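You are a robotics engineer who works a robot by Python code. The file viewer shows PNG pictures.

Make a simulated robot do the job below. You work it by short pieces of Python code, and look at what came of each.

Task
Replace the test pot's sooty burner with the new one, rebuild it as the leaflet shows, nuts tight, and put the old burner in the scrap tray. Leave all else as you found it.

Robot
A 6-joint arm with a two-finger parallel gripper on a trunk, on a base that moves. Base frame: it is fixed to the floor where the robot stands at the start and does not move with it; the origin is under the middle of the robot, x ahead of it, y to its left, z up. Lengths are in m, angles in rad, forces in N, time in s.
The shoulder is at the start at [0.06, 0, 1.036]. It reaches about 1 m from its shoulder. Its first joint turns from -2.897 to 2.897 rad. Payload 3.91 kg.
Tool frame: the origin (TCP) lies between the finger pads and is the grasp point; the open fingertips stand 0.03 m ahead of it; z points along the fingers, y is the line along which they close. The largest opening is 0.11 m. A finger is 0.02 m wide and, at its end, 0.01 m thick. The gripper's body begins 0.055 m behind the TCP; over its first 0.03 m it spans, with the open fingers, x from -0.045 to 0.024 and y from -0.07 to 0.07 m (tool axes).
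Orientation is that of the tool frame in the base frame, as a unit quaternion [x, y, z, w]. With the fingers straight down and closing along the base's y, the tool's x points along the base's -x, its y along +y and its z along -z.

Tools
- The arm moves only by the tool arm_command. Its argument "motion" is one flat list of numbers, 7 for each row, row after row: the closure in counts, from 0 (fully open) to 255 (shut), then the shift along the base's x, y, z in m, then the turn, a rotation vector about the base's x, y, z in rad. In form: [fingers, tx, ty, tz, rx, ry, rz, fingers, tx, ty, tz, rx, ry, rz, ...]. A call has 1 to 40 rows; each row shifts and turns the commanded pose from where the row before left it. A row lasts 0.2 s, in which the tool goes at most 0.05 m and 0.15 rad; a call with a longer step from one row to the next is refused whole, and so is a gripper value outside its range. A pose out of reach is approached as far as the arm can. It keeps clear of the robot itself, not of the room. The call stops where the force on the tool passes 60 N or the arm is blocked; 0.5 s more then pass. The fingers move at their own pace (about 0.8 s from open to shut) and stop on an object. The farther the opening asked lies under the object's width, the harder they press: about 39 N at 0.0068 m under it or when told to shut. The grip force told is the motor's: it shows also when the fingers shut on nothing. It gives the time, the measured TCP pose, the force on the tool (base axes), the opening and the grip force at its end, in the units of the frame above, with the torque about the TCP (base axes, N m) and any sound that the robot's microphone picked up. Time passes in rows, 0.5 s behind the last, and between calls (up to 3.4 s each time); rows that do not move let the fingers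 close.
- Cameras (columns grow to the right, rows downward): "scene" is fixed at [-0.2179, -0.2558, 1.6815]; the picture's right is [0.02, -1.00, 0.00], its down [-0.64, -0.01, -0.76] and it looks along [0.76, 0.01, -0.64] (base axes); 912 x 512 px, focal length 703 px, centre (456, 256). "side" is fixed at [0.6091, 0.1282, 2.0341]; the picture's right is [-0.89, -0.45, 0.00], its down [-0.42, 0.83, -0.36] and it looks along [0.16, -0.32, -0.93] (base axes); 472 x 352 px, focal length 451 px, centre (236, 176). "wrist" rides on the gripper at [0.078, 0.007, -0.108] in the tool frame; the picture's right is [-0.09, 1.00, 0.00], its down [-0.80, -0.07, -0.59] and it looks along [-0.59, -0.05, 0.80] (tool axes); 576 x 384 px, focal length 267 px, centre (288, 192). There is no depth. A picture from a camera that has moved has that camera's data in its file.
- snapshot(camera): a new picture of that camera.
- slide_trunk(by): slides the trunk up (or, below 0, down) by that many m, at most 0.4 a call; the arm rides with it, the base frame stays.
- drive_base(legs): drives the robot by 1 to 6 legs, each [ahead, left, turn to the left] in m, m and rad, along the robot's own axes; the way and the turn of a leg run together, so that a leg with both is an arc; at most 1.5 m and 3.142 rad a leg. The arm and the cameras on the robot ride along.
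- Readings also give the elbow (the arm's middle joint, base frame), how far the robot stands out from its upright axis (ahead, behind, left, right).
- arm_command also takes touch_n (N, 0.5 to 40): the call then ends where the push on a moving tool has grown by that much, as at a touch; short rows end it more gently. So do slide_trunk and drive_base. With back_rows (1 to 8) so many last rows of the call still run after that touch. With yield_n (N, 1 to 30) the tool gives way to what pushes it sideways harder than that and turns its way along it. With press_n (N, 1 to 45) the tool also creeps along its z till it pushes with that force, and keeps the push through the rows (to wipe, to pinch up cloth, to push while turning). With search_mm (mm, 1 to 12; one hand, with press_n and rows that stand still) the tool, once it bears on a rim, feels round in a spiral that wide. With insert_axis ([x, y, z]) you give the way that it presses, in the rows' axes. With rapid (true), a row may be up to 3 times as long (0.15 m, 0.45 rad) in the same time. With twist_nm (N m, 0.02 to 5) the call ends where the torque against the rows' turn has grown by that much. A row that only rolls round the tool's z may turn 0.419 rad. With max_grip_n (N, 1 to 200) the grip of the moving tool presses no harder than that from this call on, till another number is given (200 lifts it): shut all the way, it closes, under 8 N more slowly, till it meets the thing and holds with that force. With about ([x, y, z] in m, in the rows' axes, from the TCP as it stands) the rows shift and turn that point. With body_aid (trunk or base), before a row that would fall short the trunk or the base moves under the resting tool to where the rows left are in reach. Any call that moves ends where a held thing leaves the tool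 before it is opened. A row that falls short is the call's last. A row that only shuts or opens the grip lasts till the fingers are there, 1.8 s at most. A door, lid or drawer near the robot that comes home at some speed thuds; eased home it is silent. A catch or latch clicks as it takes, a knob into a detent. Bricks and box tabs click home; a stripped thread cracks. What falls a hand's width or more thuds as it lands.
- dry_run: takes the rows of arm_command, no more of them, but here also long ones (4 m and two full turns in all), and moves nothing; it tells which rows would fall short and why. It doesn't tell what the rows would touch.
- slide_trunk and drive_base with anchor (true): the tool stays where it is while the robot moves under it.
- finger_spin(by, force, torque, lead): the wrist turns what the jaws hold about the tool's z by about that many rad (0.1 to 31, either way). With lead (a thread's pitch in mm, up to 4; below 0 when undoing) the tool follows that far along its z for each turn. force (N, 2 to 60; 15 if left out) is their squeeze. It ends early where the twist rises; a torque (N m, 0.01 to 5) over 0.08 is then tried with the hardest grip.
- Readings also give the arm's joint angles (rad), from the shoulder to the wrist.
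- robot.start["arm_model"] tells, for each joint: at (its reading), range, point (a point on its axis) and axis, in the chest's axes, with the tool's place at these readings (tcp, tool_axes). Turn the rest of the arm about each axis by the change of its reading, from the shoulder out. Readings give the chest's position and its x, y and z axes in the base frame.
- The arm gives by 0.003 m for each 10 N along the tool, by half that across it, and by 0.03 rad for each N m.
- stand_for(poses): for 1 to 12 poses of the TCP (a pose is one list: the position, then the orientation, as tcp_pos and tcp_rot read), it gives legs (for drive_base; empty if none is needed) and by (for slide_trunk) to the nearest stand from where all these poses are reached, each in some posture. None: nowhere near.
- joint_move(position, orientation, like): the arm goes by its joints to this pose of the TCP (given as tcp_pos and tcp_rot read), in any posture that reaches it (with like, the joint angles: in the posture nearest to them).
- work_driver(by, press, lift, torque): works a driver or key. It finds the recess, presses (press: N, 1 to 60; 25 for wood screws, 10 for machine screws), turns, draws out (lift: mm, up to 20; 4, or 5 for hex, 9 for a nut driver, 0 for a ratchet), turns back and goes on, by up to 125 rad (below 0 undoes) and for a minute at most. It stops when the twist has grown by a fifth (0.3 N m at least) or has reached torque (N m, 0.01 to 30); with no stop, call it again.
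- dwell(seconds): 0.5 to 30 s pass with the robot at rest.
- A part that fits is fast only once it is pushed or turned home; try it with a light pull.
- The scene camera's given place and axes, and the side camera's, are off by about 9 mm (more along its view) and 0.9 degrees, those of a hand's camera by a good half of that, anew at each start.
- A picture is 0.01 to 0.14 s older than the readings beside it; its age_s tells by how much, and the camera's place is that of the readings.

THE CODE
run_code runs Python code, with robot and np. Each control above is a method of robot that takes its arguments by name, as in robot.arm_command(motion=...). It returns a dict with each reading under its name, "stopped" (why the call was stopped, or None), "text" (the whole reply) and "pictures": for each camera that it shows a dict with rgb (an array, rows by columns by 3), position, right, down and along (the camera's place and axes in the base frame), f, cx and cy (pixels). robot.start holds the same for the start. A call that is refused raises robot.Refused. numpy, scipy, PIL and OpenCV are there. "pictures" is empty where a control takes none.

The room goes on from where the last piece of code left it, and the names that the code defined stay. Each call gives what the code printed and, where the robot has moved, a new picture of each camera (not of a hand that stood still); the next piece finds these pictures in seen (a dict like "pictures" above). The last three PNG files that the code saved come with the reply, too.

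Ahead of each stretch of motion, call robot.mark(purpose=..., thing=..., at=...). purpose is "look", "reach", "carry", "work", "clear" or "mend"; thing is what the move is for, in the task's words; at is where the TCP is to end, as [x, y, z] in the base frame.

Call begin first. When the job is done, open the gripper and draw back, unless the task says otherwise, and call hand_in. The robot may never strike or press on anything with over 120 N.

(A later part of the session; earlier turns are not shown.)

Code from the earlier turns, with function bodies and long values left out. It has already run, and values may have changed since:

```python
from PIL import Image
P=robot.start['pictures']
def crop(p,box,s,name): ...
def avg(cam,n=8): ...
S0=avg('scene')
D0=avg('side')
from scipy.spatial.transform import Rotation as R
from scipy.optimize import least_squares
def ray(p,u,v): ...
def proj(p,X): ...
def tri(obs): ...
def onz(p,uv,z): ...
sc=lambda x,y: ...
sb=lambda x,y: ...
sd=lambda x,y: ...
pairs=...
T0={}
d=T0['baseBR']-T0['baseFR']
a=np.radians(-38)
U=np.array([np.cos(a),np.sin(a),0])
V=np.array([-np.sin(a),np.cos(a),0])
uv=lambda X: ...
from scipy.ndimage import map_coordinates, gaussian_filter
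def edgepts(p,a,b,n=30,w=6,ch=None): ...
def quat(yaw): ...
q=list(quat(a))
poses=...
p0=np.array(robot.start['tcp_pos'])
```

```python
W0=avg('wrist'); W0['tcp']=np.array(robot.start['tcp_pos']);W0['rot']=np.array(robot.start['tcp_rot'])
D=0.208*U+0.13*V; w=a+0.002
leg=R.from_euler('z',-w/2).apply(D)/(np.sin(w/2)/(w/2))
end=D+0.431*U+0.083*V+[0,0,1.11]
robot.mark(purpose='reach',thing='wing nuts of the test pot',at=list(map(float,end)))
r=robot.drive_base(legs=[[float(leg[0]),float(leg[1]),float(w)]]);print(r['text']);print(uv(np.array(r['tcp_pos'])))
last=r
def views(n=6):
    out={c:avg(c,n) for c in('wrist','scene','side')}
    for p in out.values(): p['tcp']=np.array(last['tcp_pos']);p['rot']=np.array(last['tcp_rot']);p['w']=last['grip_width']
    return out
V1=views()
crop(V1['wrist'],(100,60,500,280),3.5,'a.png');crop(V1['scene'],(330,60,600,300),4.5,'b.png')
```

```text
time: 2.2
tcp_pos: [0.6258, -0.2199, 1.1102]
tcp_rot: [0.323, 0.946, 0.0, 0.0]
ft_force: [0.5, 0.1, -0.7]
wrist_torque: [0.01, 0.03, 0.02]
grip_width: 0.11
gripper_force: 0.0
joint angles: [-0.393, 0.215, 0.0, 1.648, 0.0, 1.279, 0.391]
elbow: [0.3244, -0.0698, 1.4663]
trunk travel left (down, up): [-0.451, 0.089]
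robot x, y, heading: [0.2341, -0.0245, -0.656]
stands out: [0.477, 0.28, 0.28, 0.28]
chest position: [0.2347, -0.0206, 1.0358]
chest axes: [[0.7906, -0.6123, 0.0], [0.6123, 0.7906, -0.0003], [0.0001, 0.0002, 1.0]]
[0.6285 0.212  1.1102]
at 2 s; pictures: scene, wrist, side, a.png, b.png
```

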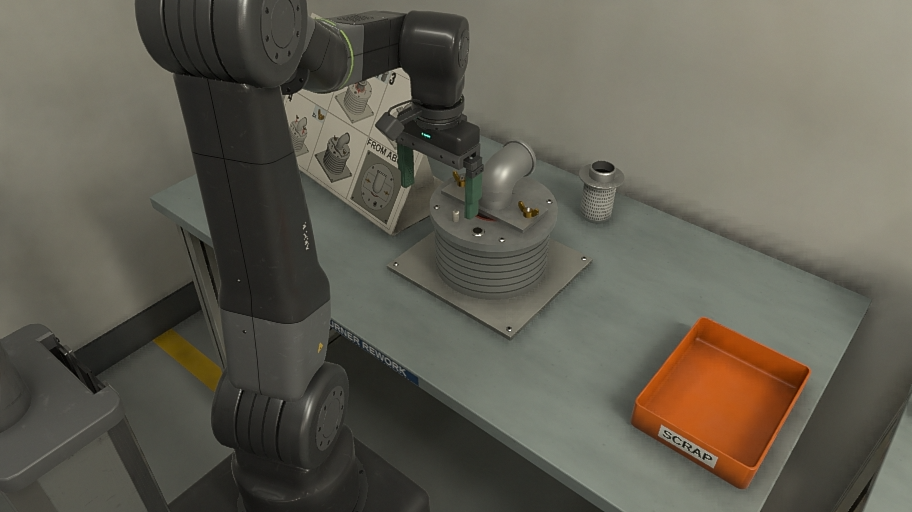

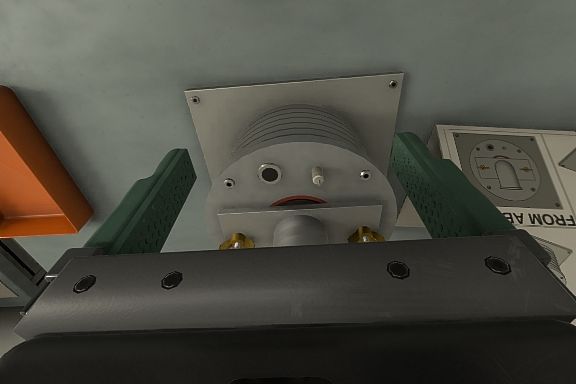

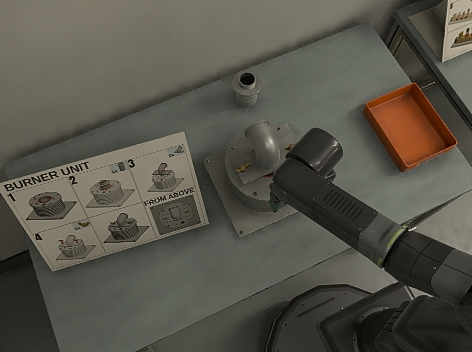

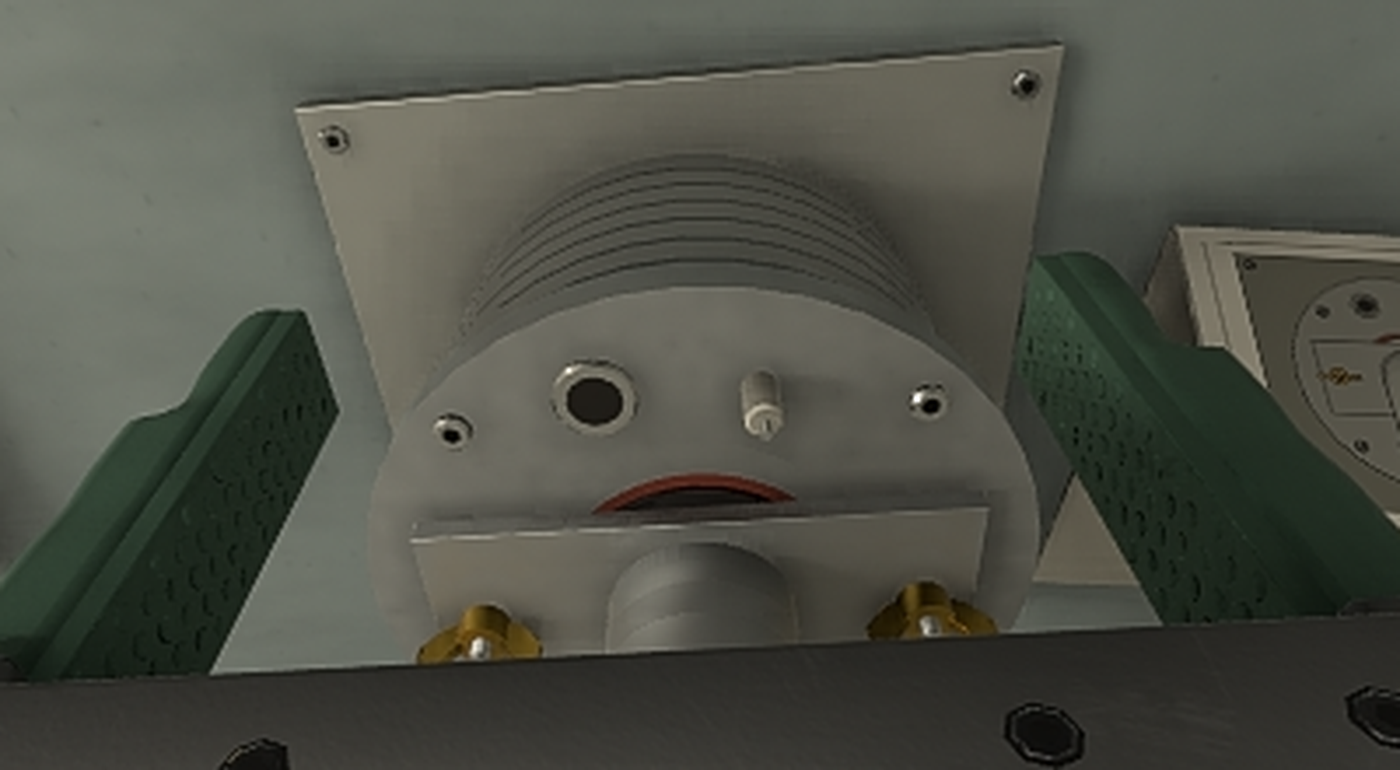

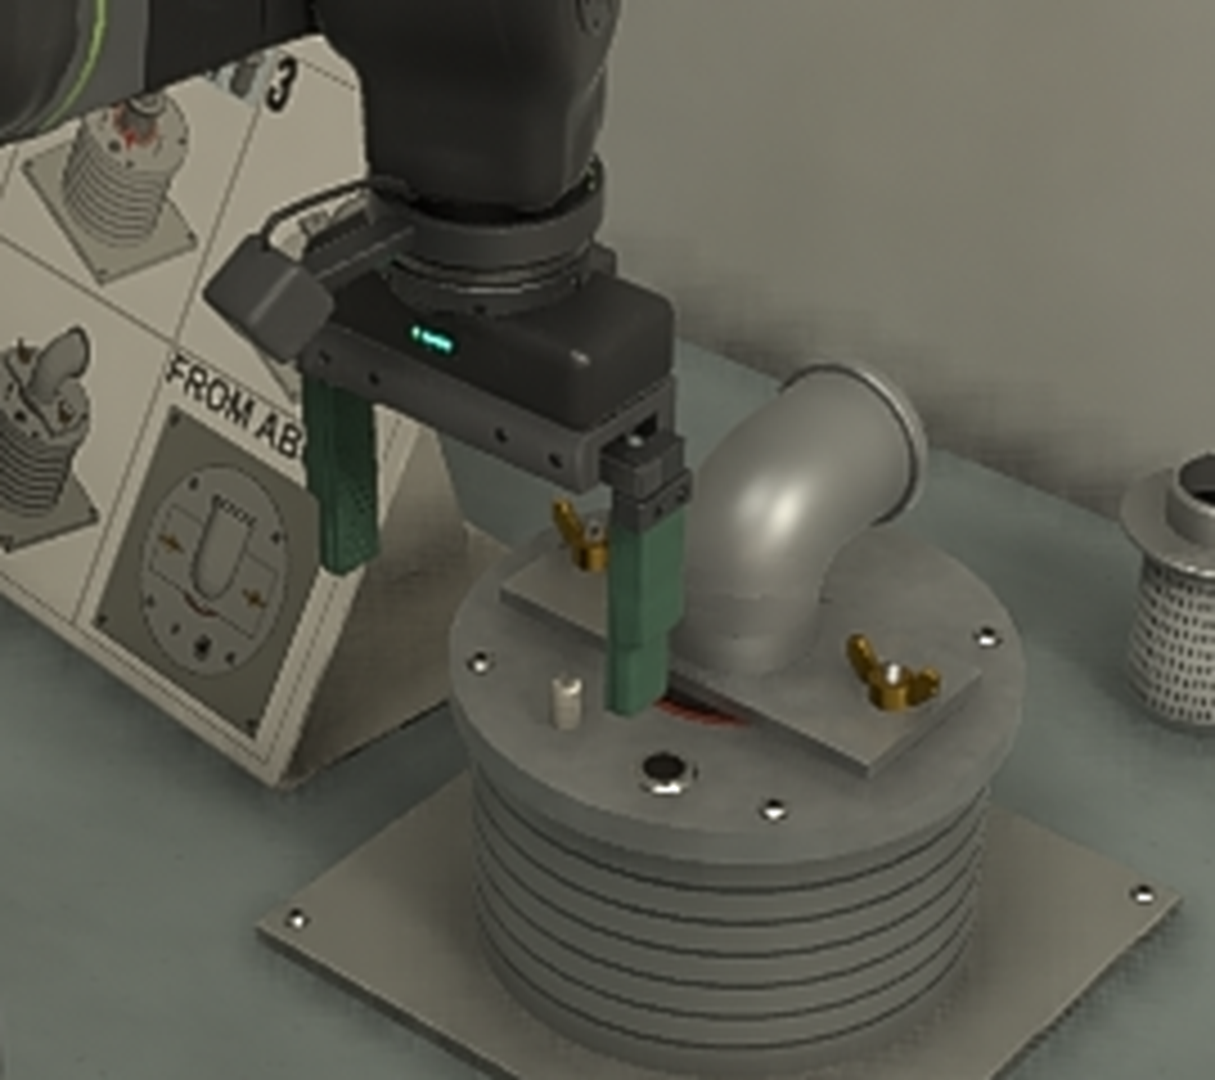

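```python
def crop(p,box,s,name=None,gain=1.0,marks=None):
    a=p['rgb'] if isinstance(p,dict) else p
    im=Image.fromarray(np.clip(a*float(gain),0,255).astype(np.uint8)).crop(box)
    im=im.resize((int(im.width*s),int(im.height*s)),Image.BICUBIC)
    if marks is not None:
        from PIL import ImageDraw
        d=ImageDraw.Draw(im)
        for m in marks:
            x=(m[0]-box[0])*s;y=(m[1]-box[1])*s;d.ellipse([x-1.5,y-1.5,x+1.5,y+1.5],fill=(255,0,255))
    if name: im.save(name)
    return im
crop(V1['wrist'],(160,120,300,260),8,'a.png',1.4);crop(V1['wrist'],(300,120,440,260),8,'b.png',1.4);crop(V1['scene'],(380,110,500,230),9,'c.png',1.8)
print({k:v for k,v in V1['wrist'].items() if k!='rgb'})
```

```text
{'position': array([ 0.5689, -0.1674,  1.2191]), 'right': array([0.6797, 0.7335, 0.0007]), 'down': array([ 0.5896, -0.5469,  0.5943]), 'along': array([ 0.4364, -0.4036, -0.8042]), 'f': 267.3, 'cx': 288.0, 'cy': 192.0, 'age_s': 0.121, 'tcp': array([ 0.6258, -0.2199,  1.1102]), 'rot': array([0.323, 0.946, 0.   , 0.   ]), 'w': 0.11}
at 2 s; pictures: a.png, b.png, c.png
```

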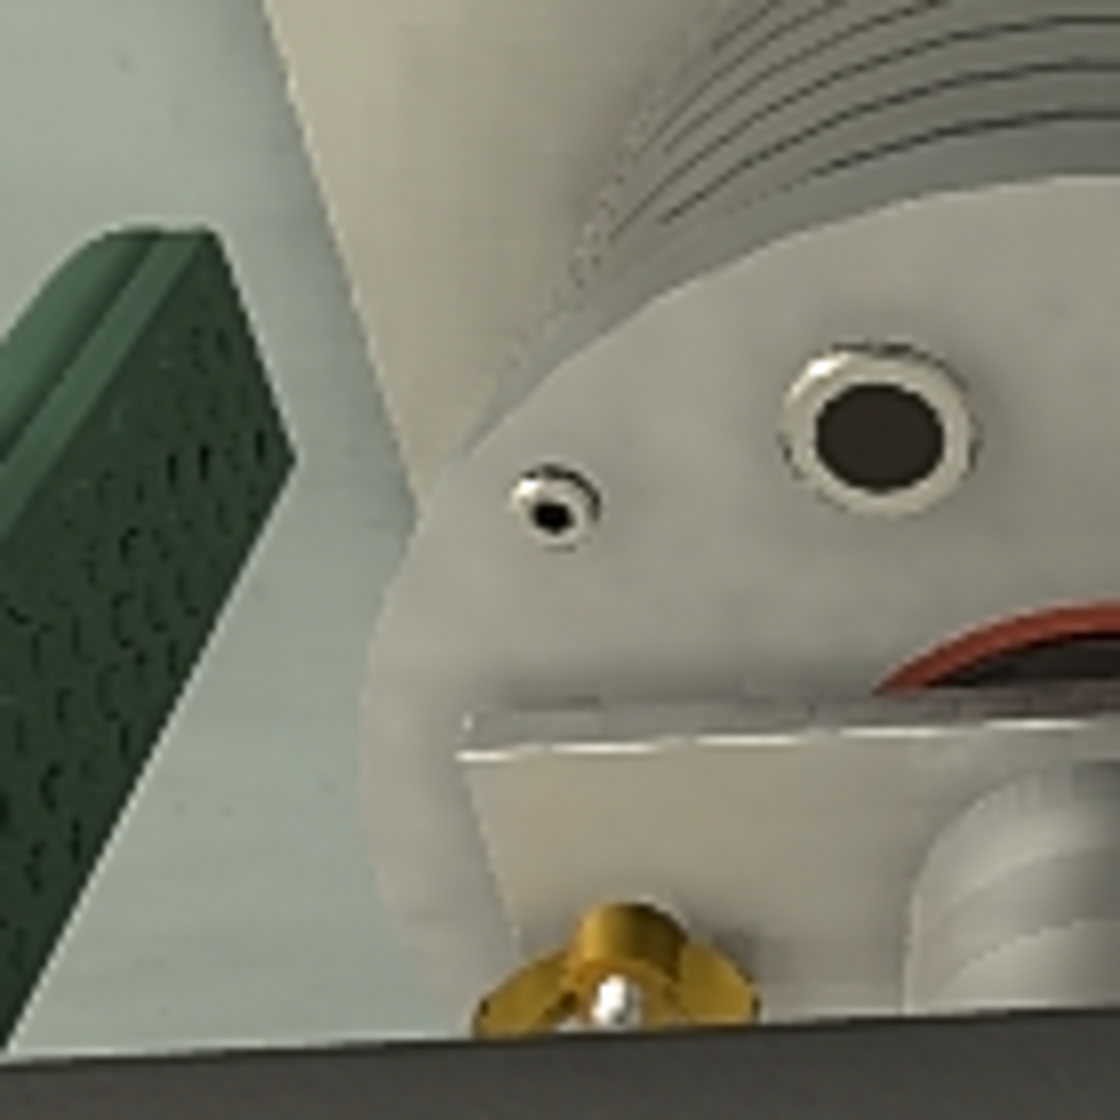

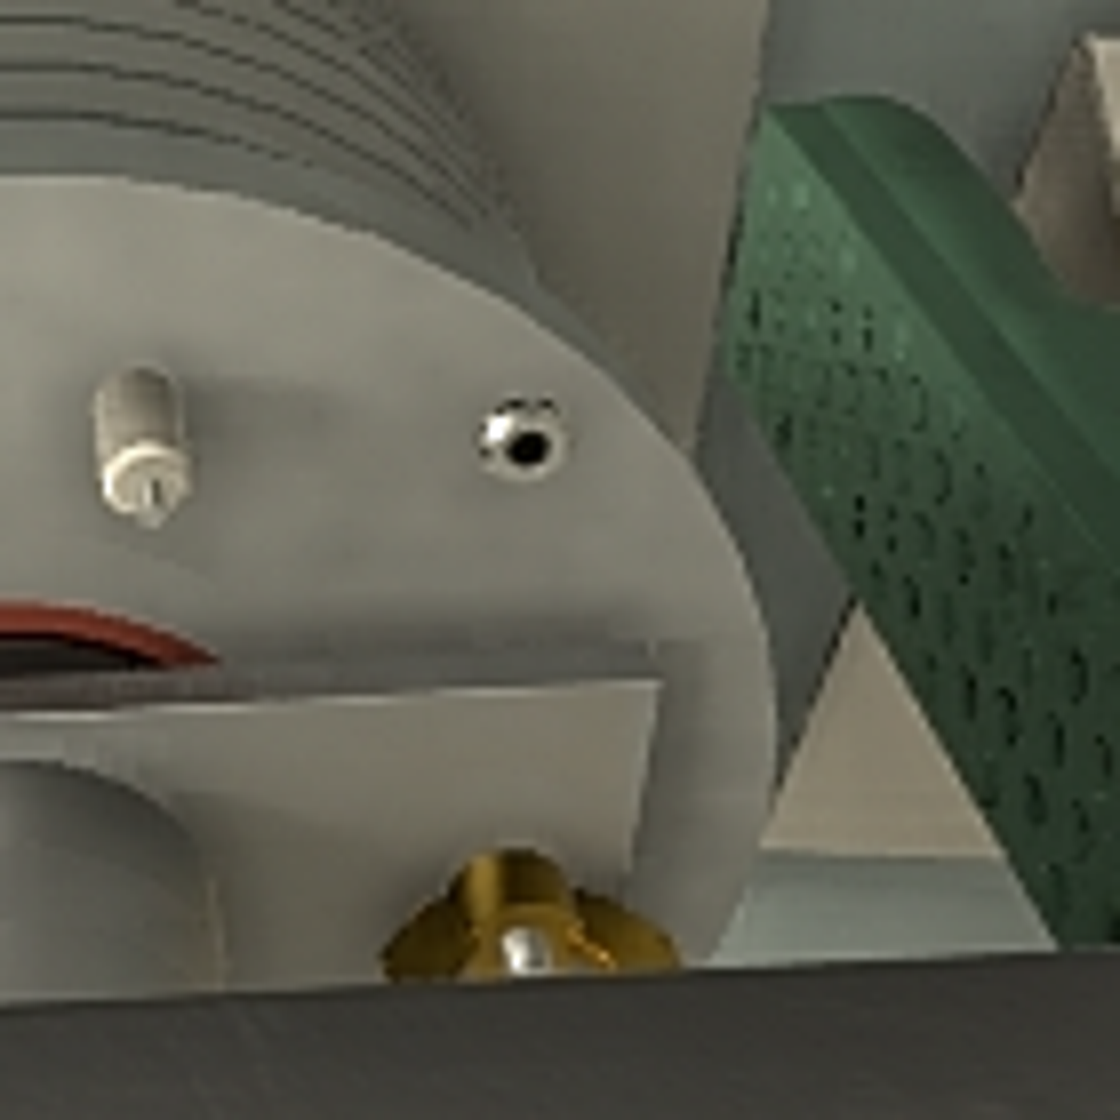

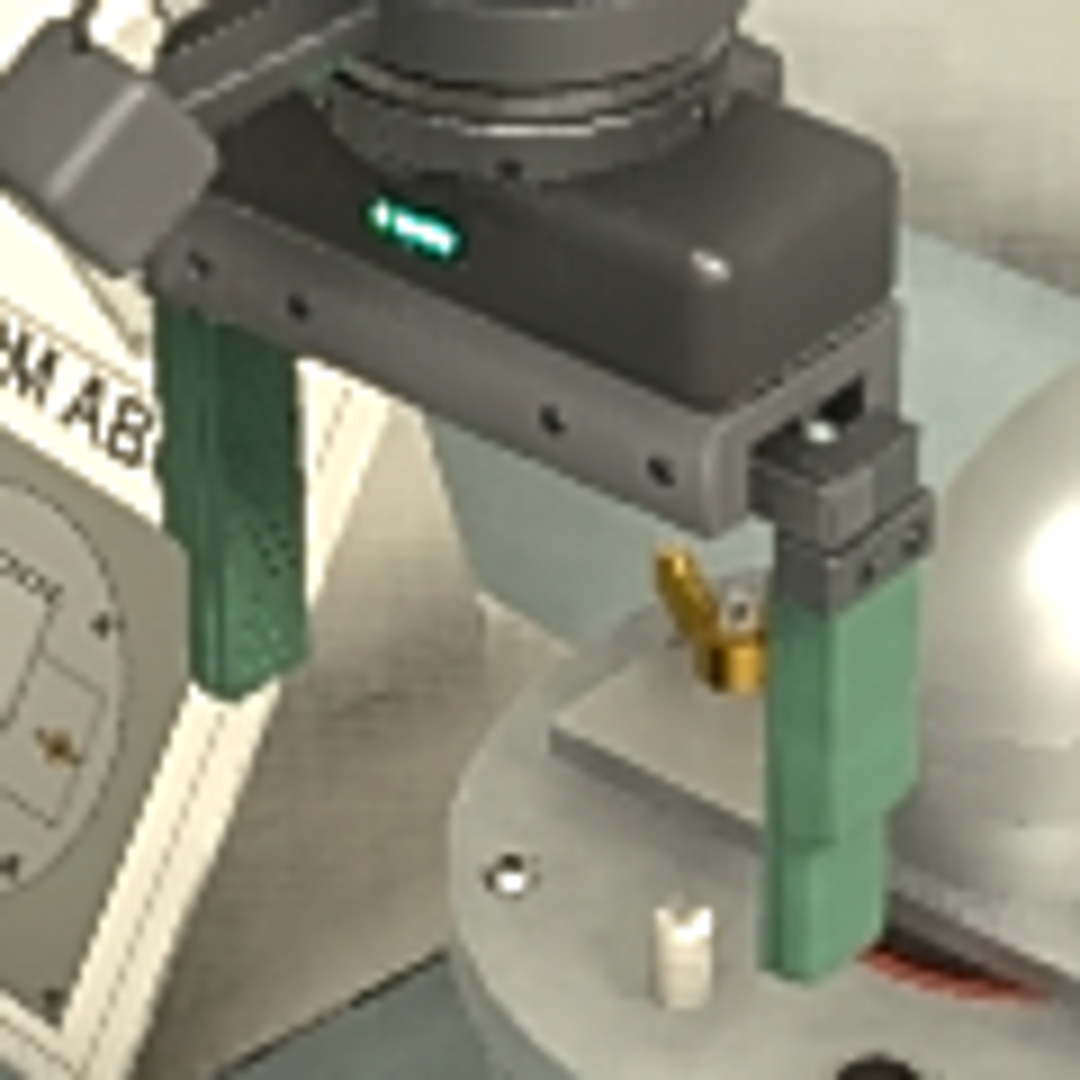

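```python
def camR(p):
    M=np.array([p['right'],p['down'],p['along']]).T; return R.from_matrix(M)
def darkspot(p,u,v,r=2.0):
    g=gaussian_filter(p['rgb'].astype(float).mean(2),r*0.5)
    xs=np.arange(-2.5,2.5,.05);X,Y=np.meshgrid(u+xs,v+xs)
    z=map_coordinates(g,[Y-.5,X-.5],order=3);i=np.unravel_index(np.argmin(z),z.shape);return (X[i],Y[i])
Ws=[W0,V1['wrist']]
def mount():
    Rs=R.concatenate([R.from_quat(p['rot']).inv()*camR(p) for p in Ws]).mean()
    t=np.mean([(camR(p)*Rs.inv()).inv().apply(p['position']-p['tcp']) for p in Ws],0);return Rs,t
Rm,tm=mount();print(Rm.as_matrix().T,tm)
def toolpose(wp):
    Rt=camR(wp)*Rm.inv();return Rt,wp['position']-Rt.apply(tm)
V0={'wrist':W0,'scene':S0,'side':D0};W0['w']=0.11
PAR={} # name:(value,sigma)
for c,st,sr in(('scene',.007,.011),('side',.007,.011),('wrist',.004,.006)):
    for i in range(3): PAR[f'{c}t{i}']=(0,st*(1.5 if i==2 else 1));PAR[f'{c}r{i}']=(0,sr)
    PAR[c+'k']=(0,.03);PAR[c+'f']=(0,.004)
for k,v in dict(cu=.77,cv=.217,ya=0,s=.0667,zs=.99,bu=.114,bv=.124,zb=.863,sv=.068,zst=1.013,gu=-.075,gv=-.025,gz=.991,pu=.035,pv=.084,pz=.998,cbu=.126,cbv=.135,cbz=.86,bx=.024,by1=.03,by2=.055,bz=-.065).items(): PAR[k]=(v,.05)
PAR['fx']=(.01,.001);PAR['fz']=(.03,.0007);PAR['fy']=(0,.0005)
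def potpt(q,u,v,z):
    c,s=np.cos(q['ya']),np.sin(q['ya']);return (q['cu']+c*u-s*v)*U+(q['cv']+s*u+c*v)*V+np.array([0,0,z])
def point(q,n,view):
    sg={'F':-1,'B':1,'L':1,'R':-1}
    if n+'_0' in q: return np.array([q[n+'_0'],q[n+'_1'],q[n+'_2']])
    if n.startswith('scr'): return potpt(q,sg[n[3]]*q['s'],sg[n[4]]*q['s'],q['zs'])
    if n.startswith('base'): return potpt(q,sg[n[4]]*q['bu'],sg[n[5]]*q['bv'],q['zb'])
    if n.startswith('bc'): return potpt(q,sg[n[2]]*q['cbu'],sg[n[3]]*q['cbv'],q['cbz'])
    if n.startswith('pl'): return potpt(q,sg[n[2]]*q['pu'],sg[n[3]]*q['pv'],q['pz'])
    if n.startswith('stud'): return potpt(q,0,sg[n[4]]*q['sv'],q['zst'])
    if n=='glass': return potpt(q,q['gu'],q['gv'],q['gz'])
    Rt,t=toolpose(view['wrist'])
    if n[0]=='f': x=np.array([(1 if n[1]=='+' else -1)*q['fx'],(1 if n[2]=='+' else -1)*(view['wrist']['w']/2+q['fy']),q['fz']])
    else: x=np.array([q['bx'],{'g0':-q['by2'],'g1':-q['by1'],'g2':q['by1'],'g3':q['by2']}[n],q['bz']])
    return t+Rt.apply(x)
def campose(q,c,p):
    R0=camR(p);return R0*R.from_rotvec([q[f'{c}r{i}'] for i in range(3)]),p['position']+R0.apply([q[f'{c}t{i}'] for i in range(3)])
def cproj(c,p,X,q=None):
    q=q or Q;Rc,t=campose(q,c,p);x=Rc.inv().apply(np.array(X)-t);n=x[...,:2]/x[...,2:]
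    n=n*(1+q[c+'k']*(n**2).sum(-1,keepdims=True));return n*p['f']*(1+q[c+'f'])+[p['cx'],p['cy']]
def cray(c,p,px,q=None):
    q=q or Q;Rc,t=campose(q,c,p);nd=(np.array(px,float)-[p['cx'],p['cy']])/p['f']/(1+q[c+'f']);n=nd
    for i in range(12): n=nd/(1+q[c+'k']*(n@n))
    d=Rc.apply([n[0],n[1],1]);return t,d/np.linalg.norm(d)
def conz(c,p,px,z):
    o,d=cray(c,p,px);return o+d*(z-o[2])/d[2]
def ctri(obs):
    A=np.zeros((3,3));b=np.zeros(3);rs=[cray(*o) for o in obs]
    for o,d in rs: M=np.eye(3)-np.outer(d,d);A+=M;b+=M@o
    X=np.linalg.solve(A,b);return X,np.array([np.linalg.norm(np.cross(X-o,d)) for o,d in rs])
OBS=[]
def ob(view,c,n,px,s=.4): OBS.append((view,c,n,np.array(px,float),s))
for k in ['studL','studR','scrFL','scrFR','scrBR','glass','plFL','plFR','baseFL','baseFR','baseBR','bcFL','bcFR']:
    s=.7 if k[:2] in('st','pl','bc') else .4
    ob(V0,'scene',k,pairs[k][0],s);ob(V0,'side',k,pairs[k][1],s if k!='baseBR' else 1)
ob(V0,'side','scrBL',sd(260,620));ob(V0,'side','baseBL',sd(86,705))
wa=lambda x,y:(160+x/8,120+y/8);wb=lambda x,y:(300+x/8,120+y/8);wc=lambda x,y:(100+x/3.5,60+y/3.5);s9=lambda x,y:(380+x/9,110+y/9)
for n,px in dict(scrFR=wa(551,515),glass=wa(880,437),scrFL=wb(528,448),plFR=wa(459,757),plFL=wb(661,681),baseFR=wc(332,141),baseFL=wc(1027,86),bcFR=wc(296,109),bcFL=wc(1064,44)).items(): ob(V1,'wrist',n,px)
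for n,px in {'f+-':wa(215,231),'f--':wa(297,461),'f++':wb(762,103),'f-+':wb(722,345)}.items(): ob(V1,'wrist',n,px,.6)
for n,px in dict(g0=(211/2.5,709/2.5),g1=(429/2.5,700/2.5),g2=(996/2.5,675/2.5),g3=(1244/2.5,663/2.5)).items(): ob(V1,'wrist',n,px,.6)
for n,px in dict(g3=s9(199,264),g2=s9(297,307),g1=s9(552,421),g0=s9(659,469)).items(): ob(V1,'scene',n,px,.3)
ob(V1,'scene','f++',s9(235,702),.6);ob(V1,'scene','f-+',s9(307,660),.6);ob(V1,'scene','f+-',s9(762,968),.6)
s5=lambda x,y:(80+x/5,60+y/5)
for n,px in dict(g2=s5(309,888),g1=s5(529,893),g0=s5(619,895)).items(): ob(V0,'scene',n,px,.4)
ob(V0,'scene','f++',s5(316,1146),.7);ob(V0,'scene','f-+',s5(339,1100),.7)
ob(V0,'wrist','baseFR',(87/2.5,468/2.5),.6);ob(V0,'wrist','baseFL',(461/2.5,615/2.5),.6);ob(V0,'wrist','scrFR',(24/2.5,706/2.5),.7)
def BA(verbose=True):
    global Q
    ks=list(PAR);x0=np.array([PAR[k][0] for k in ks],float);sg=np.array([PAR[k][1] for k in ks])
    def res(x):
        q=dict(zip(ks,x0+x*sg));return np.concatenate([x]+[(cproj(c,v[c],point(q,n,v),q)-px)/s for v,c,n,px,s in OBS])
    s=least_squares(res,np.zeros(len(ks)),loss='soft_l1',f_scale=2);Q=dict(zip(ks,x0+s.x*sg))
    sd_=np.sqrt(np.diag(np.linalg.inv(s.jac.T@s.jac)))*sg
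    print(' '.join(f'{k}={Q[k]:.4f}({e*1000:.1f})' for k,e in zip(ks,sd_)))
    for v,c,n,px,s_ in OBS:
        e=cproj(c,v[c],point(Q,n,v))-px
        if np.abs(e).max()>1.5*s_: print(c,n,e)
BA()
```

```text
[[-0.0889  0.996   0.0004]
 [-0.8003 -0.0712 -0.5954]
 [-0.593  -0.0533  0.8034]] [ 0.077   0.0068 -0.1083]
scenet0=0.0036(2.8) scener0=0.0017(2.4) scenet1=-0.0007(2.4) scener1=0.0004(2.6) scenet2=0.0088(4.0) scener2=-0.0110(1.3) scenek=0.0126(16.1) scenef=-0.0007(3.6) sidet0=-0.0004(4.5) sider0=-0.0004(4.1) sidet1=-0.0024(4.7) sider1=0.0044(3.9) sidet2=-0.0062(5.7) sider2=-0.0033(3.2) sidek=-0.0016(29.7) sidef=-0.0011(3.8) wristt0=-0.0006(0.2) wristr0=-0.0060(2.4) wristt1=-0.0014(0.6) wristr1=-0.0034(1.5) wristt2=0.0094(1.0) wristr2=-0.0079(1.3) wristk=-0.0023(3.1) wristf=0.0012(3.1) cu=0.7682(0.8) cv=0.2126(0.4) ya=0.0002(1.9) s=0.0664(0.2) zs=0.9964(1.2) bu=0.1128(0.5) bv=0.1229(0.4) zb=0.8723(1.5) sv=0.0679(0.8) zst=1.0191(1.5) gu=-0.0750(0.8) gv=-0.0249(0.4) gz=0.9972(1.4) pu=0.0352(0.9) pv=0.0838(0.5) pz=1.0043(1.5) cbu=0.1245(0.7) cbv=0.1341(0.6) cbz=0.8691(1.8) bx=0.0231(0.6) by1=0.0250(0.2) by2=0.0455(0.3) bz=-0.0640(1.0) fx=0.0092(0.2) fz=0.0299(0.7) fy=0.0004(0.3)
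at 2 s; pictures: none, as the robot has not moved
```

```python
W=lambda u,v,z:u*U+v*V+np.array([0,0,z])
Rt,tt=toolpose(V1['wrist'])
def ontoolx(px,x):
    o,d=cray('wrist',V1['wrist'],px);o=Rt.inv().apply(o-tt);d=Rt.inv().apply(d);return o+d*(x-o[0])/d[0]
for px in [wb(762,103),wb(815,103),wb(900,100),wb(985,175),wb(1075,300),wc(1222,347),wc(1290,420),wc(1400,510),(1290/2.5,572/2.5),(1315/2.5,577/2.5)]:
    print(ontoolx(px,.0092),ontoolx(px,.007))
cu,cv_,pz=Q['cu'],Q['cv'],Q['pz']
def onu(c,p,px,u):
    o,d=cray(c,p,px);return uv(o+d*(u-o@U)/(d@U))
def onv(c,p,px,v):
    o,d=cray(c,p,px);return uv(o+d*(v-o@V)/(d@V))
print('nutR');
for px in [sc(786,595),sc(803,567),sc(950,655),sc(935,625),sc(868,620),sc(866,650),sc(866,683)]: print(onu('scene',S0,px,cu)-[cu,cv_-Q['sv'],pz])
for px in [wa(473,1020),wa(760,1000),wa(565,970),wa(680,975),wa(580,935),wa(688,935),wa(595,1000),wa(637,1000),wa(905,1000)]: print('w',onu('wrist',V1['wrist'],px,cu)-[cu,cv_-Q['sv'],pz])
for px in [wb(384,965),wb(682,960),wb(452,890),wb(568,885),wb(502,950),wb(545,950),wb(225,980)]: print('wL',onu('wrist',V1['wrist'],px,cu)-[cu,cv_+Q['sv'],pz])
def elbow_pts(r,h,Rb,L,rl):
    pts=[];th=np.linspace(0,2*np.pi,48)
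    for z in(0,h): pts+=[W(cu+r*np.cos(t),cv_+r*np.sin(t),pz+z) for t in th]
    for b in np.linspace(0,np.pi/2,7)[1:]:
        pts+=[W(cu+Rb-(Rb+r*np.cos(t))*np.cos(b),cv_+r*np.sin(t),pz+h+(Rb+r*np.cos(t))*np.sin(b)) for t in th]
    pts+=[W(cu+Rb+L,cv_+rl*np.sin(t),pz+h+Rb+rl*np.cos(t)) for t in th];return np.array(pts)
E=elbow_pts(.0285,.018,.04,.03,.031)
crop(S0,(420,130,570,260),7,'a.png',1.4,cproj('scene',S0,E));crop(D0,(215,105,320,205),9,'b.png',1.4,cproj('side',D0,E));crop(V1['wrist'],(210,180,400,260),7,'c.png',1.4,cproj('wrist',V1['wrist'],E))
```

```text
[0.0092 0.0555 0.0303] [0.007  0.0572 0.0348]
[0.0092 0.0587 0.0297] [0.007  0.0605 0.0342]
[0.0092 0.0639 0.0293] [0.007  0.0659 0.0338]
[0.0092 0.065  0.0183] [0.007  0.0671 0.0225]
[0.0092 0.064  0.0033] [0.007  0.066  0.0069]
[0.0092 0.0693 0.0011] [0.007  0.0715 0.0046]
[ 0.0092  0.0692 -0.0148] [ 0.007   0.0714 -0.0118]
[ 0.0092  0.0714 -0.0304] [ 0.007   0.0737 -0.0279]
[ 0.0092  0.0696 -0.0411] [ 0.007   0.0718 -0.0391]
[ 0.0092  0.0719 -0.0422] [ 0.007   0.0742 -0.0402]
nutR
[-0.      0.0195  0.0128]
[0.     0.0161 0.0213]
[ 0.     -0.0196  0.0165]
[ 0.     -0.0155  0.0218]
[-0.     -0.0001  0.0158]
[-0.     -0.0003  0.0086]
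[ 0.     -0.001   0.0007]
w [ 0.     -0.0195  0.0133]
w [0.     0.0192 0.0122]
w [ 0.     -0.0085  0.005 ]
w [0.     0.0077 0.007 ]
w [-0.     -0.0076 -0.0014]
w [ 0.      0.0078 -0.0003]
w [-0.     -0.0034  0.0108]
w [0.     0.0024 0.0112]
w [0.     0.0387 0.0135]
wL [ 0.     -0.0186  0.0126]
wL [0.     0.0193 0.0143]
wL [ 0.     -0.0072 -0.0002]
wL [ 0.      0.0082 -0.0001]
wL [ 0.    -0.003  0.011]
wL [0.     0.0025 0.0114]
wL [ 0.     -0.0394  0.0138]
at 2 s; pictures: a.png, b.png, c.png
```

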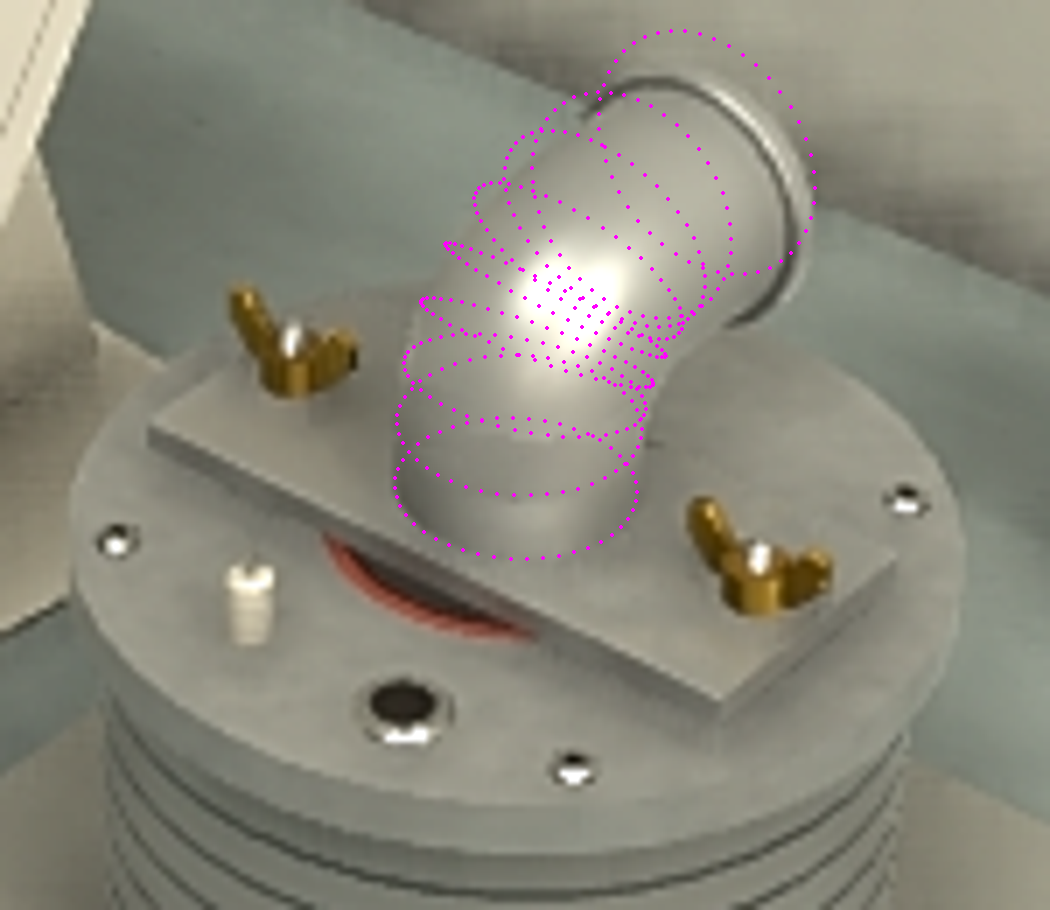

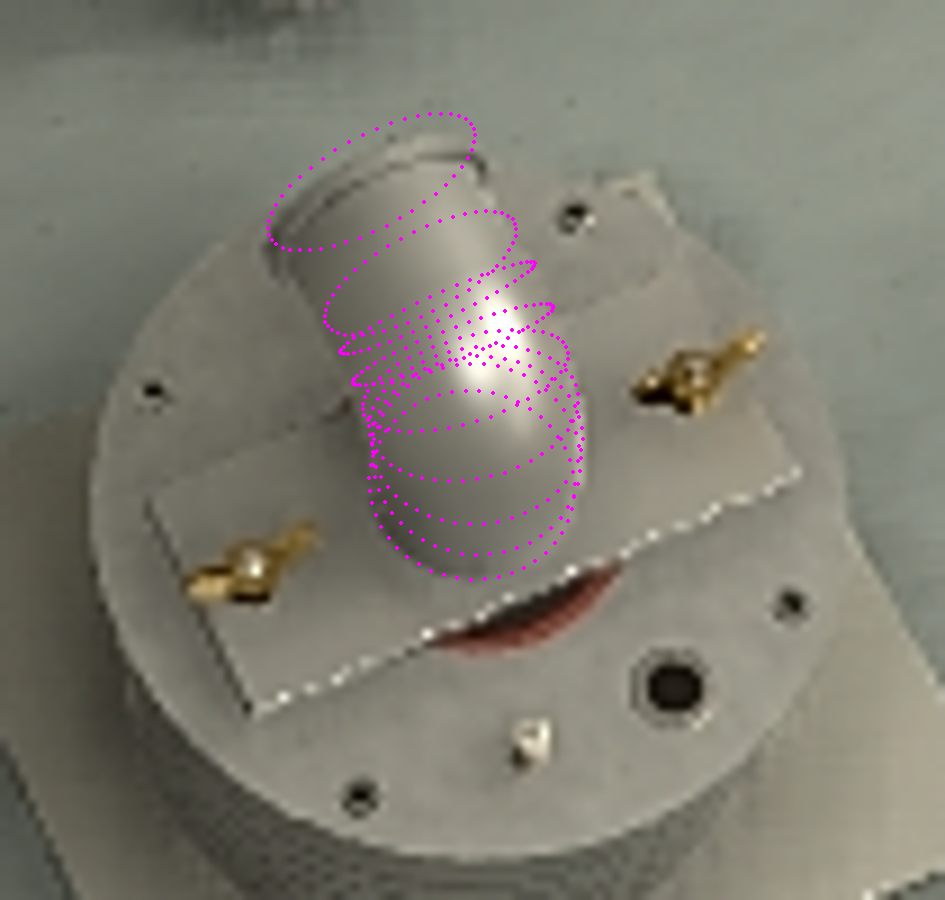

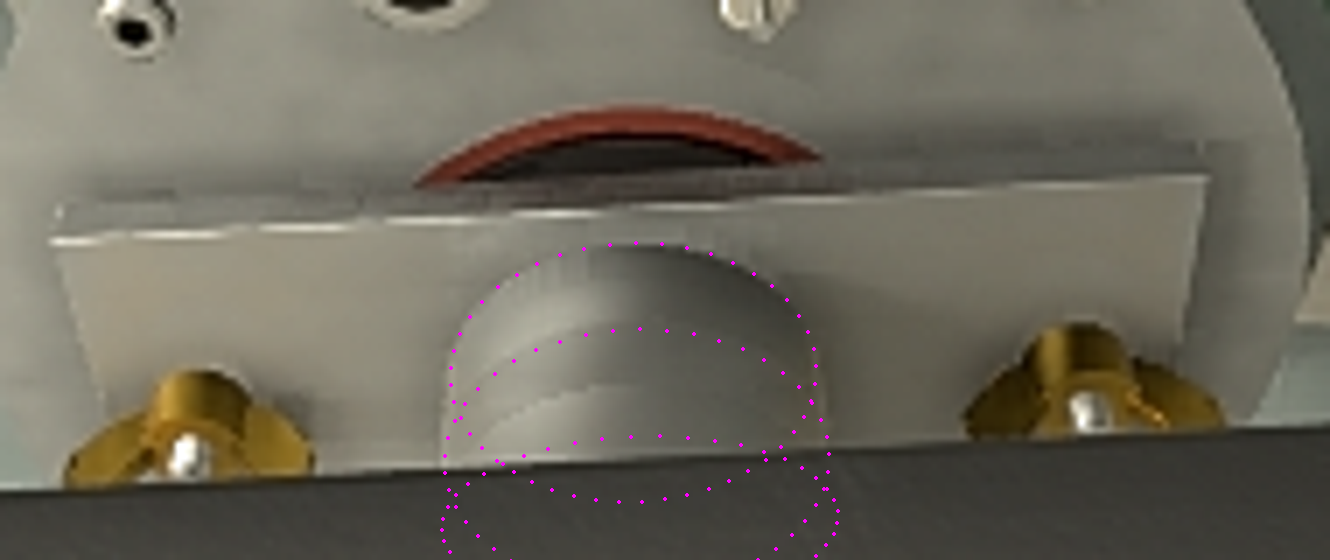

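```python
cnt=lambda w:float(np.clip(round(255*(1-w/0.11)),0,255))
def Rof(psi): return R.from_euler('z',a+psi)*R.from_quat([0,1,0,0])
def state(r=None):
    r=r or last;Rt=R.from_quat(r['tcp_rot']);y=Rt.apply([0,1,0]);psi=np.arctan2(-(y@U),y@V)
    j=r['joint angles'];ap=-(j[0]+j[6]);psi+=2*np.pi*round((ap-psi)/2/np.pi)
    return uv(np.array(r['tcp_pos'])),psi,Rt
def rep(r):
    p,psi,Rt=state(r);z=uv(Rt.apply([0,0,1]))
    ex=[l for l in r['text'].split('\n') if not l.startswith(('time','tcp_','ft_force:','wrist_torque','grip','joint','elbow','trunk','robot x','stands','chest'))]
    print(f"t={r['time']} p={p} psi={psi:.3f} lean={z[:2]} F={uv(np.array(r['ft_force'])).round(1)} T={uv(np.array(r['wrist_torque'])).round(2)} w={r['grip_width']} g={r['gripper_force']} j7={r['joint angles'][6]} stop={r['stopped']}",ex)
def cmd(rows,**k):
    global last
    last=robot.arm_command(motion=[float(x) for row in rows for x in row],**k);rep(last);return last
def path(pts,psi=None,g=0,vmax=.04,rad=.03,start=None,level=True,wmax=.14):
    """rows through table-frame waypoints with rounded corners, eased at both ends"""
    p0,psi0,Rt=state()
    if start is not None: p0=np.array(start,float)
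    pts=[p0]+[np.array(p,float) for p in pts];cur=[pts[0]]
    for i in range(1,len(pts)-1):
        d0=pts[i-1]-pts[i];d1=pts[i+1]-pts[i];l0=np.linalg.norm(d0);l1=np.linalg.norm(d1)
        A=pts[i]+d0/l0*min(rad,l0*.5);B=pts[i]+d1/l1*min(rad,l1*.5)
        cur+=[(1-t)**2*A+2*t*(1-t)*pts[i]+t*t*B for t in np.linspace(0,1,12)]
    cur=np.array(cur+[pts[-1]]);s=np.r_[0,np.cumsum(np.linalg.norm(np.diff(cur,axis=0),axis=1))]
    dpsi=0 if psi is None else psi-psi0
    tilt=(Rof(psi0)*Rt.inv()).as_rotvec() if level else np.zeros(3)
    n=1
    while True:
        wt=np.array([min(1,(i+1)/3,(n-i)/3) for i in range(n)]);wt/=wt.sum()
        if wt.max()*s[-1]<=vmax and wt.max()*abs(dpsi)<=wmax: break
        n+=1
    f=np.r_[0,np.cumsum(wt)];X=np.array([np.interp(f*s[-1],s,cur[:,k]) for k in range(3)]).T
    rows=[]
    for i in range(n):
        rv=np.array([0,0,dpsi*wt[i]])+(tilt if i==0 else 0)
        rows.append([g(f[i+1]) if callable(g) else g,*W(*(X[i+1]-X[i])),*rv])
    return rows
still=lambda g,n=1:[[g,0,0,0,0,0,0]]*n
def mark(p,t,x): robot.mark(purpose=p,thing=t,at=[float(v) for v in W(*x)])
SR=uv(point(Q,'studR',None));SL=uv(point(Q,'studL',None));print(SR,SL)
GO=cnt(.032)
mark('reach','right wing nut',[SR[0],SR[1],pz+.032])
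cmd(path([[SR[0]-.02,SR[1],1.105],[SR[0],SR[1],1.072]],-np.pi/2,GO))
V2=views();Ws.append(V2['wrist'])
names=['scrFL','scrFR','scrBR','scrBL','glass','plFR','plBR','baseFR','baseBR','bcFR','bcBR','studR','f++','f+-','f-+','f--']
mk=[cproj('wrist',V2['wrist'],point(Q,n,V2)) for n in names];print(dict(zip(names,mk)))
crop(V2['wrist'],(160,90,420,260),5.5,'a.png',1.3,mk);crop(V2['scene'],(470,110,590,240),8,'b.png',1.5)
```

```text
[0.7682 0.1446 1.0191] [0.7682 0.2805 1.0191]
t=6.2 p=[0.7687 0.144  1.0721] psi=-1.564 lean=[-0.0045 -0.0001] F=[-0.  -0.1  0. ] T=[-0.03  0.   -0.01] w=0.0319 g=0.1 j7=1.724 stop=None []
{'scrFL': array([  99.8966, -184.5619]), 'scrFR': array([194.4763, 127.01  ]), 'scrBR': array([388.6576, 113.0133]), 'scrBL': array([ 439.809 , -232.1868]), 'glass': array([160.5574,  63.6042]), 'plFR': array([241.6676, 151.6659]), 'plBR': array([342.2541, 145.0032]), 'baseFR': array([200.2256, 132.1797]), 'baseBR': array([391.0291, 118.6535]), 'bcFR': array([194.1042, 140.1601]), 'bcBR': array([398.8929, 125.9674]), 'studR': array([289.6198, 136.5558]), 'f++': array([320.0432, 138.7512]), 'f+-': array([258.5617, 143.3085]), 'f-+': array([320.4695, 168.4204]), 'f--': array([263.3703, 172.2932])}
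at 6 s; pictures: scene, wrist, side, a.png, b.png
```

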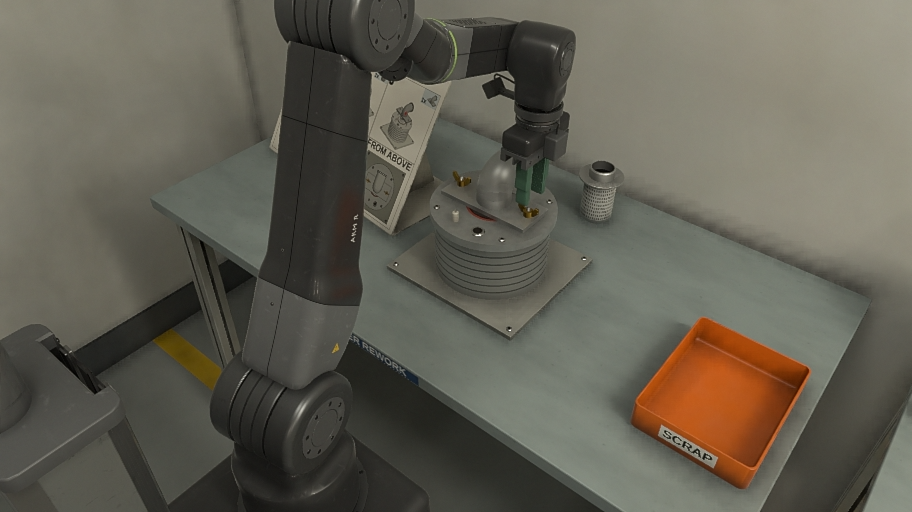

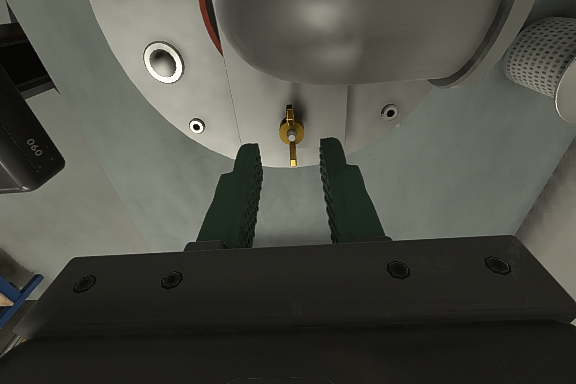

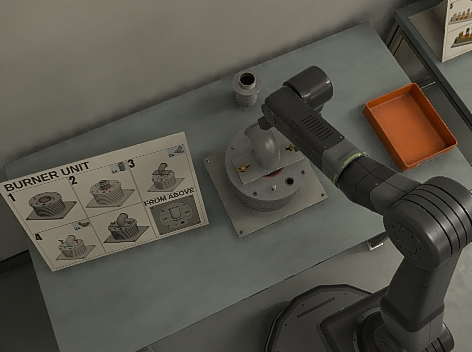

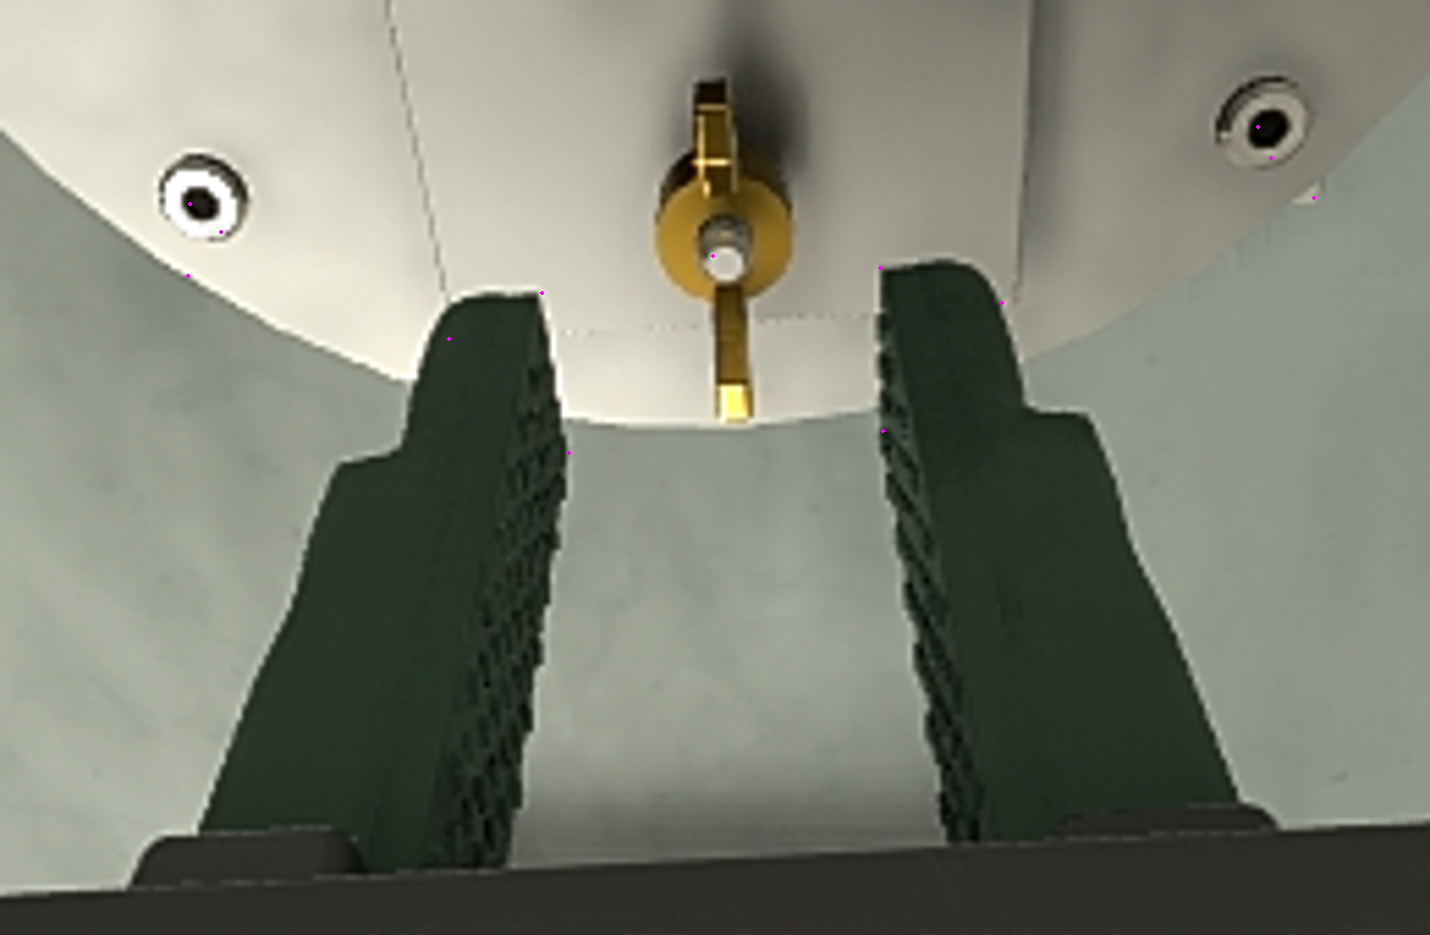

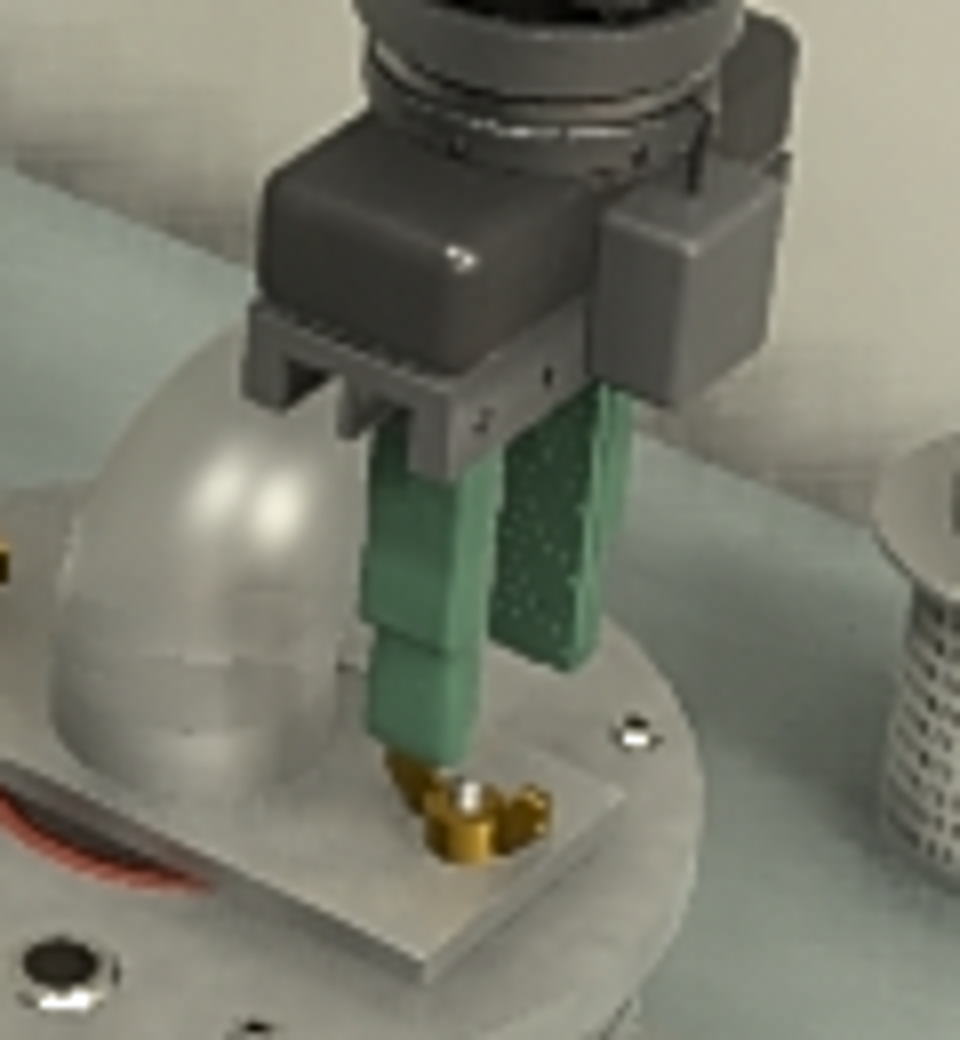

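```python
w2=lambda x,y:(160+x/5.5,90+y/5.5);s8=lambda x,y:(470+x/8,110+y/8)
for n,px in {'scrFR':w2(200,203),'scrBR':w2(1269,128),'studR':w2(725,262),'f+-':w2(540,294),'f++':w2(881,269),'glass':(162.3,63.3),'bcBR':w2(1320,203)}.items(): ob(V2,'wrist',n,px,.4 if n not in('glass','bcBR') else .8)
ob(V2,'scene','f-+',s8(566,671),.6);ob(V2,'scene','f++',s8(492,636),.6)
Rm,tm=mount();BA()
SR=uv(point(Q,'studR',None));SL=uv(point(Q,'studL',None));print(SR,SL);pz=Q['pz']
Rt,tt=toolpose(V2['wrist']);print(uv(tt),uv(Rt.apply([0,0,1])))
for px in [w2(655,238),w2(793,232),w2(724,173),w2(728,300)]: print(uv(conz('wrist',V2['wrist'],px,pz+.008)))
for px in [w2(703,262),w2(748,260)]: print(uv(conz('wrist',V2['wrist'],px,SR[2])))
for tot in (4.4,4.6,4.7,4.8): print(tot,robot.dry_run(motion=[GO,0,0,-.035,0,0,0]+[GO,0,0,0,0,0,tot/12]*12)['text'])
```

```text
scenet0=0.0011(2.3) scener0=0.0007(2.1) scenet1=-0.0016(2.2) scener1=0.0029(2.1) scenet2=0.0086(4.1) scener2=-0.0113(1.3) scenek=0.0212(15.3) scenef=-0.0024(3.7) sidet0=-0.0010(4.5) sider0=0.0006(4.0) sidet1=-0.0019(4.7) sider1=0.0043(3.8) sidet2=-0.0092(5.6) sider2=-0.0028(3.1) sidek=-0.0019(29.7) sidef=-0.0015(3.8) wristt0=-0.0006(0.1) wristr0=-0.0068(2.2) wristt1=-0.0015(0.5) wristr1=-0.0035(1.1) wristt2=0.0090(0.8) wristr2=-0.0079(1.1) wristk=-0.0012(2.9) wristf=0.0024(2.9) cu=0.7694(0.2) cv=0.2125(0.3) ya=-0.0001(1.7) s=0.0668(0.2) zs=0.9956(0.8) bu=0.1133(0.4) bv=0.1232(0.4) zb=0.8712(1.1) sv=0.0687(0.5) zst=1.0187(1.2) gu=-0.0755(0.4) gv=-0.0249(0.3) gz=0.9964(0.9) pu=0.0358(0.9) pv=0.0841(0.5) pz=1.0037(1.3) cbu=0.1252(0.5) cbv=0.1346(0.5) cbz=0.8681(1.4) bx=0.0233(0.5) by1=0.0250(0.2) by2=0.0454(0.3) bz=-0.0642(0.9) fx=0.0092(0.2) fz=0.0299(0.7) fy=0.0005(0.2)
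[0.7694 0.1438 1.0187] [0.7694 0.2812 1.0187]
[0.7688 0.1437 1.072 ] [-0.0029  0.0005 -1.    ]
[0.7613 0.144  1.0117]
[0.7774 0.1436 1.0117]
[0.7699 0.1514 1.0117]
[0.7693 0.1354 1.0117]
[0.767  0.1439 1.0187]
[0.7721 0.1438 1.0187]
4.4 every row is in reach
4.6 every row is in reach
4.7 every row is in reach
4.8 would fall short: row 13 (row 13: joint 6 at its end (1 is at the shoulder); short by 0.001 m and 0.052 rad; no clear posture reaches the last pose from here; it does with the base 0.0 m ahead and 0.1 to the left; it does with the tool turned by [0.227, -0.14, 0.0] rad about the base axes; with body_aid the robot looks for a place from which the rows are in reach)
at 6 s; pictures: scene, wrist, side
```

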